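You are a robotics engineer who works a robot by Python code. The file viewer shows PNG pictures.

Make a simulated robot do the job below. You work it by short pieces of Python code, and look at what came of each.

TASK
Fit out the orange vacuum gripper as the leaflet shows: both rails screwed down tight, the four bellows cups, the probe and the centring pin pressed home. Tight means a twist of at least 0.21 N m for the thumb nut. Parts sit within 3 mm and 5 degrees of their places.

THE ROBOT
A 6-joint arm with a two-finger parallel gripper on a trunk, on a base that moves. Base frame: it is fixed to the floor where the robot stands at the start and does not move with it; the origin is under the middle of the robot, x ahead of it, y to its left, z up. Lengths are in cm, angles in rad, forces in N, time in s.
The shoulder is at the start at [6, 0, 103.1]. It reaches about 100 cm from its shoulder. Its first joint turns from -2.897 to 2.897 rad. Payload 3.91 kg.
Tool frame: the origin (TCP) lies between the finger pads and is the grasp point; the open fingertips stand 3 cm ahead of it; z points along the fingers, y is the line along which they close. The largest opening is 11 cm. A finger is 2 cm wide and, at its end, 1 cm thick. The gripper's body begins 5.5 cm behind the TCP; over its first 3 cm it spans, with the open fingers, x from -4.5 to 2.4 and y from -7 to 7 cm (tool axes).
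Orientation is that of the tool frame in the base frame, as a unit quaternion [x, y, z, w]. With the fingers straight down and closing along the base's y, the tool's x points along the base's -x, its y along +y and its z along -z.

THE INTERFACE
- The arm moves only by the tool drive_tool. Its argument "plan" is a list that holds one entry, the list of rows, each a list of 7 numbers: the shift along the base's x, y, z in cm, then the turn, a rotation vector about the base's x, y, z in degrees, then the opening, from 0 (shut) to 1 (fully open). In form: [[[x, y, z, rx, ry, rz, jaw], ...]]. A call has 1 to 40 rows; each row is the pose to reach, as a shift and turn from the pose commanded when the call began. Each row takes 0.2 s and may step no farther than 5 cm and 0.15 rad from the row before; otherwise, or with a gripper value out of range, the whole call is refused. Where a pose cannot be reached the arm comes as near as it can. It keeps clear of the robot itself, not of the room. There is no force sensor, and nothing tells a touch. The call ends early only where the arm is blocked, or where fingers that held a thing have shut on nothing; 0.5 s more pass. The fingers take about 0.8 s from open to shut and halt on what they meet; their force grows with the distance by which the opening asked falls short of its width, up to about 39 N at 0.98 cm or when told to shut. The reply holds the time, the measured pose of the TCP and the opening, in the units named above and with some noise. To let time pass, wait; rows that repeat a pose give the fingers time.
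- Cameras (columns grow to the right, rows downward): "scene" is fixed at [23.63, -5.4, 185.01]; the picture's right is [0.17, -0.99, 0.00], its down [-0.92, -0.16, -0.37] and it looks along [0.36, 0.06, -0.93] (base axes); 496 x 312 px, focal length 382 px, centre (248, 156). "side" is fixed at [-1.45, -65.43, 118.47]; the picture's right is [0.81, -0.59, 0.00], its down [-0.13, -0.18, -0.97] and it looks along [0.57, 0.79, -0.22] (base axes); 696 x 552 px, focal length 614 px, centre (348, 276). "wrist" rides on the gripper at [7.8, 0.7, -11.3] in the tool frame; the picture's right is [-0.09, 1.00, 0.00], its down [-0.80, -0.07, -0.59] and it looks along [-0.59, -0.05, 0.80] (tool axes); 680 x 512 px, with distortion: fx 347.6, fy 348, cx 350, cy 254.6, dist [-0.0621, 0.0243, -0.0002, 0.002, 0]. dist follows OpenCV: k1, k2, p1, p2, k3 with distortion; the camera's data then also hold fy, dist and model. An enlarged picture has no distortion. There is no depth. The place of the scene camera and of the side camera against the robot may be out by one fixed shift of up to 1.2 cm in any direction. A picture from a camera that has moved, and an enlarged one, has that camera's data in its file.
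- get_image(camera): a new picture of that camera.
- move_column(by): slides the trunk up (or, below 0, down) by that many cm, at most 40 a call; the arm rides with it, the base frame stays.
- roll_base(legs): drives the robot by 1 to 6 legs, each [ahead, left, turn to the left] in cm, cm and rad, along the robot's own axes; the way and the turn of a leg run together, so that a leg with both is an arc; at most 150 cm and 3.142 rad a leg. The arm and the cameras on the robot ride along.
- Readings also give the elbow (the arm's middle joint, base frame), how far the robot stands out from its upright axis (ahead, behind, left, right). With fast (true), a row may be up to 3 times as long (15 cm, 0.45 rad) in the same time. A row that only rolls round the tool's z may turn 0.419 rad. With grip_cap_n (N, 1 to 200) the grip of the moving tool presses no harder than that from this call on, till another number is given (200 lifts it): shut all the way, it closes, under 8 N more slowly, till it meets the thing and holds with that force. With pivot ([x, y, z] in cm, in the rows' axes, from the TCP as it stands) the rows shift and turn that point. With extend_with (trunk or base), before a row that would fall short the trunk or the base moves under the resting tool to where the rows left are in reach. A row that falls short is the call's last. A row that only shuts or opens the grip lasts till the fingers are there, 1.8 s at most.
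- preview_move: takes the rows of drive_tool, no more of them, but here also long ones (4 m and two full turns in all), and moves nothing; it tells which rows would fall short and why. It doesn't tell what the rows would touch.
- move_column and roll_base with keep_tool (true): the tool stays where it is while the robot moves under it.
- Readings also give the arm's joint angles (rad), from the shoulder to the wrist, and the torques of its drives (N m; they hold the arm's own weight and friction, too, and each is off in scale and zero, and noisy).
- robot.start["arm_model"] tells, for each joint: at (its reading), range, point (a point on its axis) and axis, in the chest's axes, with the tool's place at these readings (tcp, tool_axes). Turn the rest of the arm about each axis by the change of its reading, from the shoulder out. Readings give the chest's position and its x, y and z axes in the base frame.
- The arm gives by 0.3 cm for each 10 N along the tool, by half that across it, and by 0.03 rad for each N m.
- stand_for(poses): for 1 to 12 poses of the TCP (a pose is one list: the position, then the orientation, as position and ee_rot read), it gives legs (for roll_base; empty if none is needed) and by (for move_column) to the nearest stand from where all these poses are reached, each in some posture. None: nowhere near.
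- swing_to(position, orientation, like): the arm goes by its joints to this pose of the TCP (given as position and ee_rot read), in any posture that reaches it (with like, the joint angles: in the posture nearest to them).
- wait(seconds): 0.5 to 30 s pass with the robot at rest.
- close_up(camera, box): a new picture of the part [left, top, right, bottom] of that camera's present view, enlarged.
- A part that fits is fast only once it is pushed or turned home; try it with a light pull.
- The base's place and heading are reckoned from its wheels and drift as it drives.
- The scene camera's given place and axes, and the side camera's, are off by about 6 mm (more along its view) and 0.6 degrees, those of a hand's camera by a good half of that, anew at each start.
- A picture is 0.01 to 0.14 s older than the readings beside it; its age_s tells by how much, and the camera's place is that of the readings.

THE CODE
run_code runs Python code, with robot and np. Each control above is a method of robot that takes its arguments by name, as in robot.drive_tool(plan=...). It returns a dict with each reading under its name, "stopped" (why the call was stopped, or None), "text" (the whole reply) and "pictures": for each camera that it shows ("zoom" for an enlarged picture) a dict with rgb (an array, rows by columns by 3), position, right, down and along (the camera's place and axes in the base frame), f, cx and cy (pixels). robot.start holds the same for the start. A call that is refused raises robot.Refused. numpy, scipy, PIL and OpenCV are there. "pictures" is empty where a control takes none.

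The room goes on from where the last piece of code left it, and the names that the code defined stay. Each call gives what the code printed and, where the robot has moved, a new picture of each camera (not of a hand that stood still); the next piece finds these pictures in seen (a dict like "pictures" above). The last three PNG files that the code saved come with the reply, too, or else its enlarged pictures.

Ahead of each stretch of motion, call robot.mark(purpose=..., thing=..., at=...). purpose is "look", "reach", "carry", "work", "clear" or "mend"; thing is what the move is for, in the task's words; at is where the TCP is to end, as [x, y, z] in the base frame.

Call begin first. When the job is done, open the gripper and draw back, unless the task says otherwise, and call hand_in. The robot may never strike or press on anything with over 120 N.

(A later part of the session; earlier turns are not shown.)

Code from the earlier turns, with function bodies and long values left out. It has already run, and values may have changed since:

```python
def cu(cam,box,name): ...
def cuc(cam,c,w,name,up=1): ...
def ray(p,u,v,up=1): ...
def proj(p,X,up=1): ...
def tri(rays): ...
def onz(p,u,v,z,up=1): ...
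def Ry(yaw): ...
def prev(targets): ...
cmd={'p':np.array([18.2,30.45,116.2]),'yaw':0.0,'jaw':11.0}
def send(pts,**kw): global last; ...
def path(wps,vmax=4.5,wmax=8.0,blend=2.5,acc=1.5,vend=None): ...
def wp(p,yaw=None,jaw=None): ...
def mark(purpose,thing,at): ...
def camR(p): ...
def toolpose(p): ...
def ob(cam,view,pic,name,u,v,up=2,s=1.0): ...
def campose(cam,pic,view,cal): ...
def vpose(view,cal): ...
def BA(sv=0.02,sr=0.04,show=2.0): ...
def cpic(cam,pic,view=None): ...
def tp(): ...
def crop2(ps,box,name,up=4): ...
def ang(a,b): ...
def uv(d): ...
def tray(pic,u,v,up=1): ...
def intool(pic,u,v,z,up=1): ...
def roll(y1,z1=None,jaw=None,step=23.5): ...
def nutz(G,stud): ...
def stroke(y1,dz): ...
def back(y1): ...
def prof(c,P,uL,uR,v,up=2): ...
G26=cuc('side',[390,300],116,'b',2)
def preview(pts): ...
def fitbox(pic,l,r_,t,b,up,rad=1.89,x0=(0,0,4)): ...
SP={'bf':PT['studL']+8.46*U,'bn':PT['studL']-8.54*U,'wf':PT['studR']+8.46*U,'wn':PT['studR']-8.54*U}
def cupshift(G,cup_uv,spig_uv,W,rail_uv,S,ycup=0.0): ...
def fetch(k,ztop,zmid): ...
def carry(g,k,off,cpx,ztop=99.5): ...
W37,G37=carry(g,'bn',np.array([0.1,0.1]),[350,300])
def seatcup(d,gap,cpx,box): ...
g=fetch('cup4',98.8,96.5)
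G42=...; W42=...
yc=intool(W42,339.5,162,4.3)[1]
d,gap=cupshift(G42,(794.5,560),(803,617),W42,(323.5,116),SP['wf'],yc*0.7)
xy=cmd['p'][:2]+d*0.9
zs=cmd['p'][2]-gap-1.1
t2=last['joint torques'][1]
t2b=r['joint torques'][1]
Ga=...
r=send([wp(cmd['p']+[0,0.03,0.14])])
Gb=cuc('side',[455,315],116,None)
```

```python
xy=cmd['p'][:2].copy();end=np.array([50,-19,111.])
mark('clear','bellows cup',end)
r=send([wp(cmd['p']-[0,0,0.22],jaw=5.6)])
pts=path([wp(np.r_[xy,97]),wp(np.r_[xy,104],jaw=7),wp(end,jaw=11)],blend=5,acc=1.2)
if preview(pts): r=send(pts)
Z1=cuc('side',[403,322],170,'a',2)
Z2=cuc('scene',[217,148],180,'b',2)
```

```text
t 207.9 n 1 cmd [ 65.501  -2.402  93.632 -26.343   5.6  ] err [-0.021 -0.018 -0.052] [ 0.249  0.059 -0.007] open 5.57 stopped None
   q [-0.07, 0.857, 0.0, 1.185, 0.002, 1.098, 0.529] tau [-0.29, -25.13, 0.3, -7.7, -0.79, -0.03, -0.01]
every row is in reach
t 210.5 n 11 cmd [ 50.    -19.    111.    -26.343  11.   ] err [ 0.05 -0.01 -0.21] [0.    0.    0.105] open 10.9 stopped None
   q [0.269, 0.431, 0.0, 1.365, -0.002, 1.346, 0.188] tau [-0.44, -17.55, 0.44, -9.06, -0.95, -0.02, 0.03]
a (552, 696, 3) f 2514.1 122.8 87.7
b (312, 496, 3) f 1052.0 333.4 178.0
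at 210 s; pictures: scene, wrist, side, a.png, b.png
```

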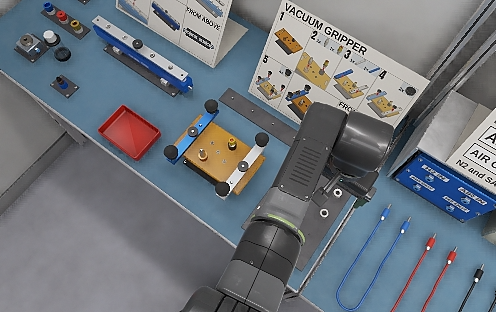

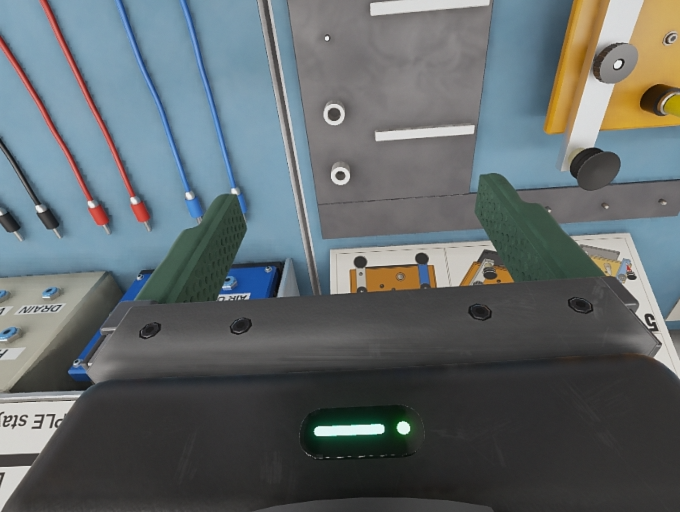

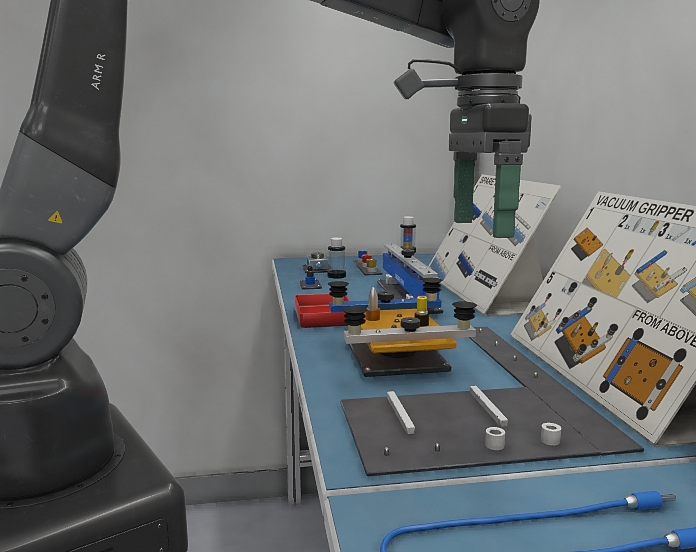

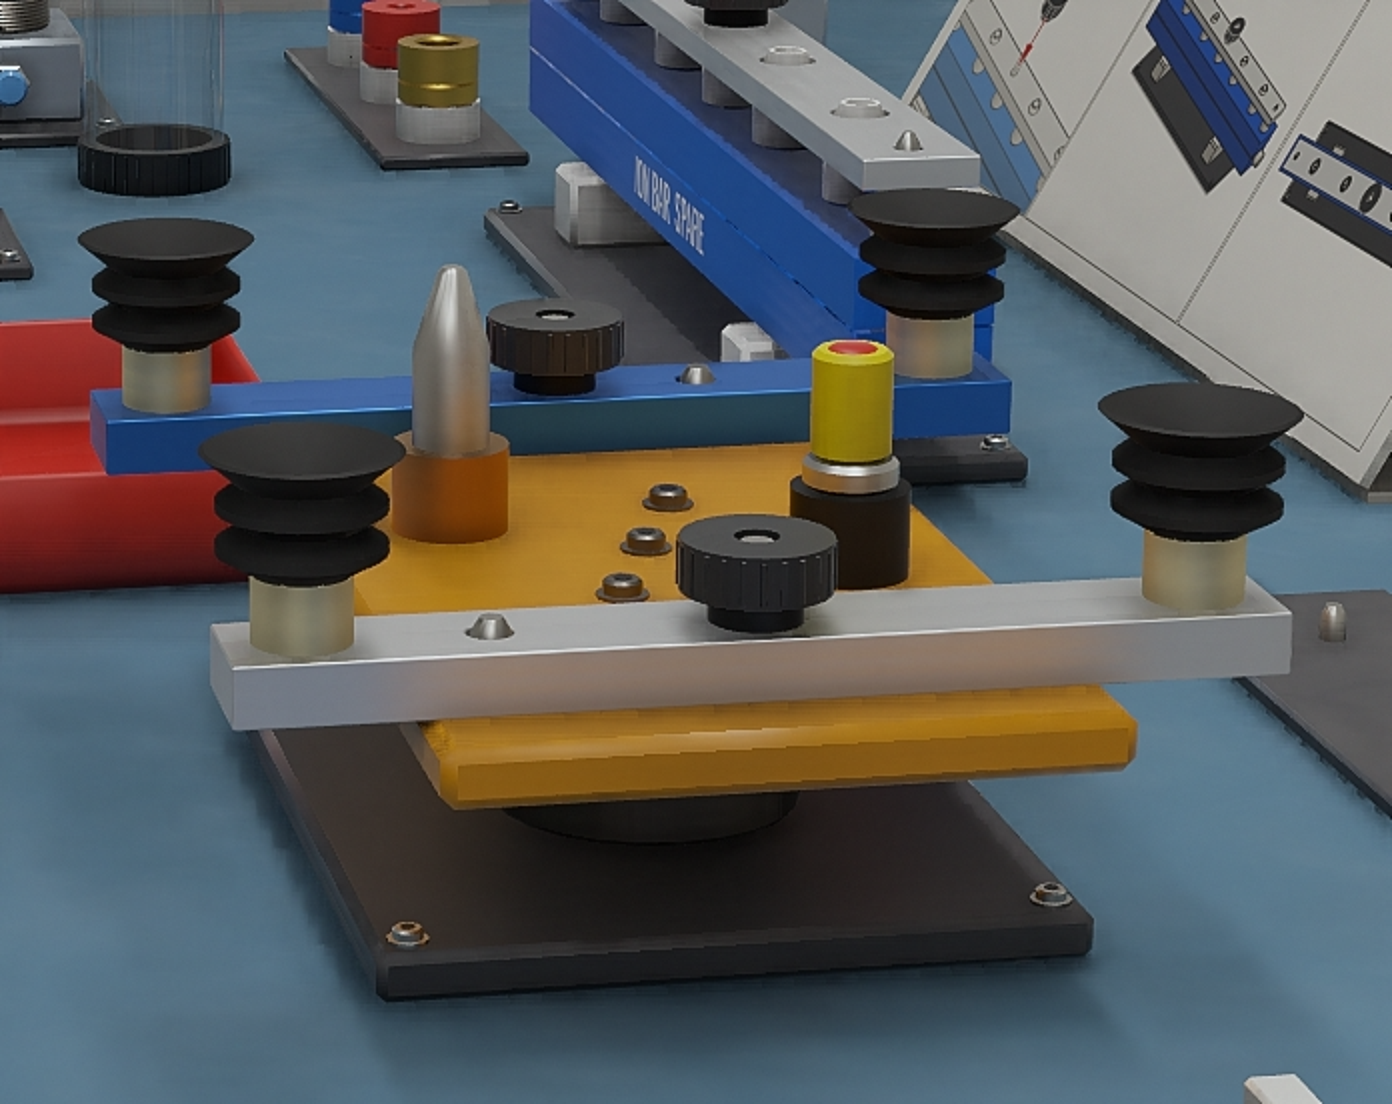

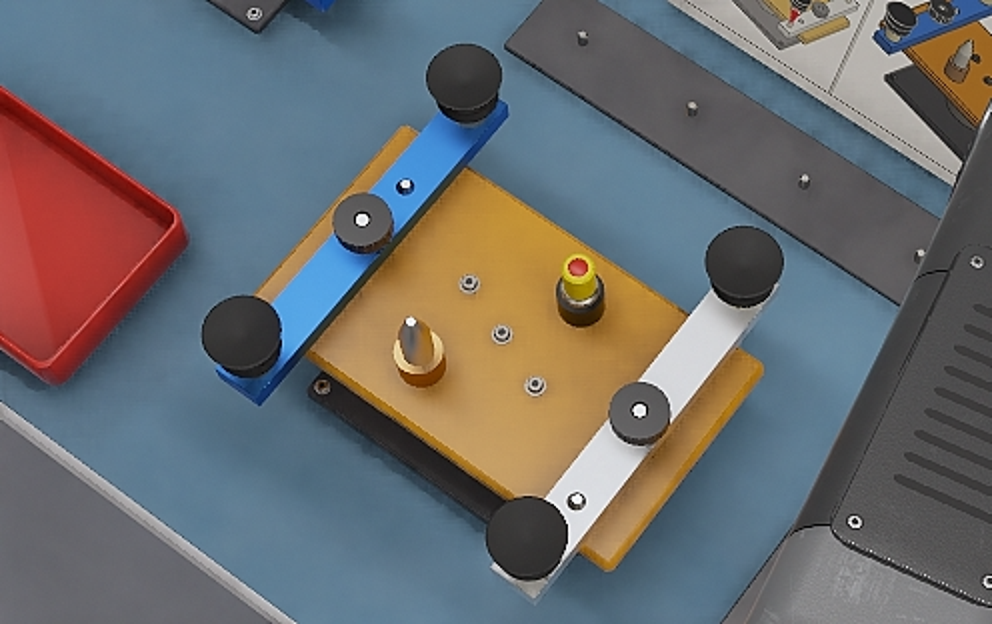

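```python
a,b=cpic('scene',Z2),cpic('side',Z1)
for k,p1,p2 in [('bf',(464,76),(935,209)),('bn',(241,332),(166,239)),('wf',(744,262),(1201,410)),('wn',(527,536),(302,452))]:
    X,e=tri([ray(a,*p1,2),ray(b,*p2,2)]);print(k,uv(X-np.r_[SP[k][:2],89.37+3.58]),np.round(e[0],2))
n1=cuc('side',[390,300],116,None)
crop2([G26,n1],[400,370,540,480],'a',4)
n2_=cuc('side',[350,300],116,None)
crop2([G37,n2_],[500,210,630,310],'b',4)
```

```text
bf [0.058 0.073 0.004] 0.0
bn [0.015 0.049 0.022] 0.0
wf [ 0.015 -0.004  0.019] 0.01
wn [0.025 0.062 0.002] 0.01
None (552, 696, 3) f 3684.5 96.0 132.0
None (552, 696, 3) f 3684.5 336.0 132.0
at 210 s; pictures: a.png, b.png
```

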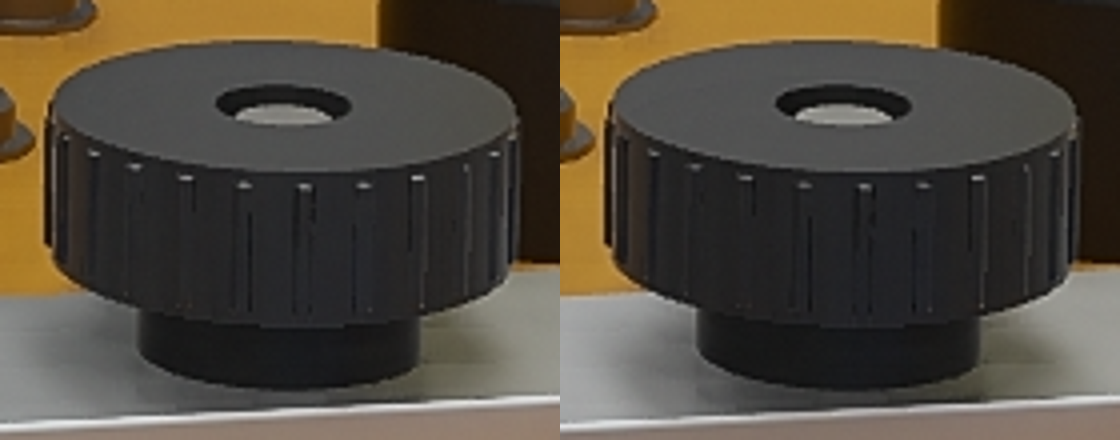

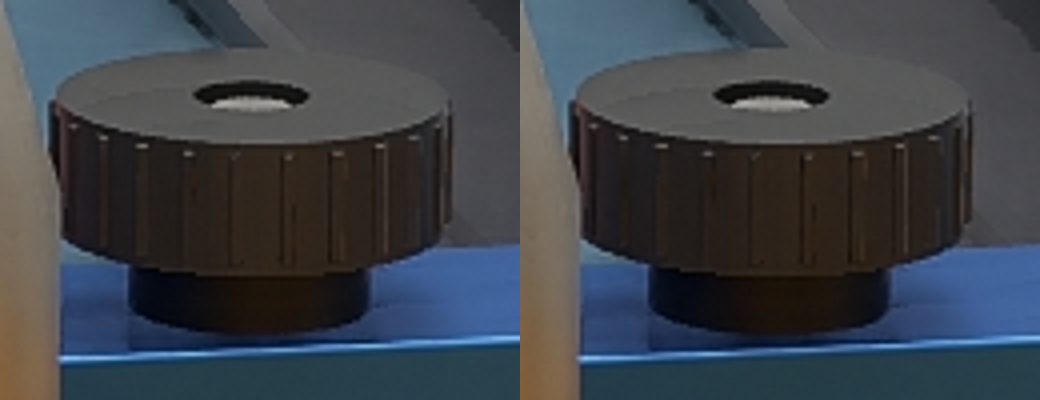

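Request:
hand_in()

```text
Handed in.
```

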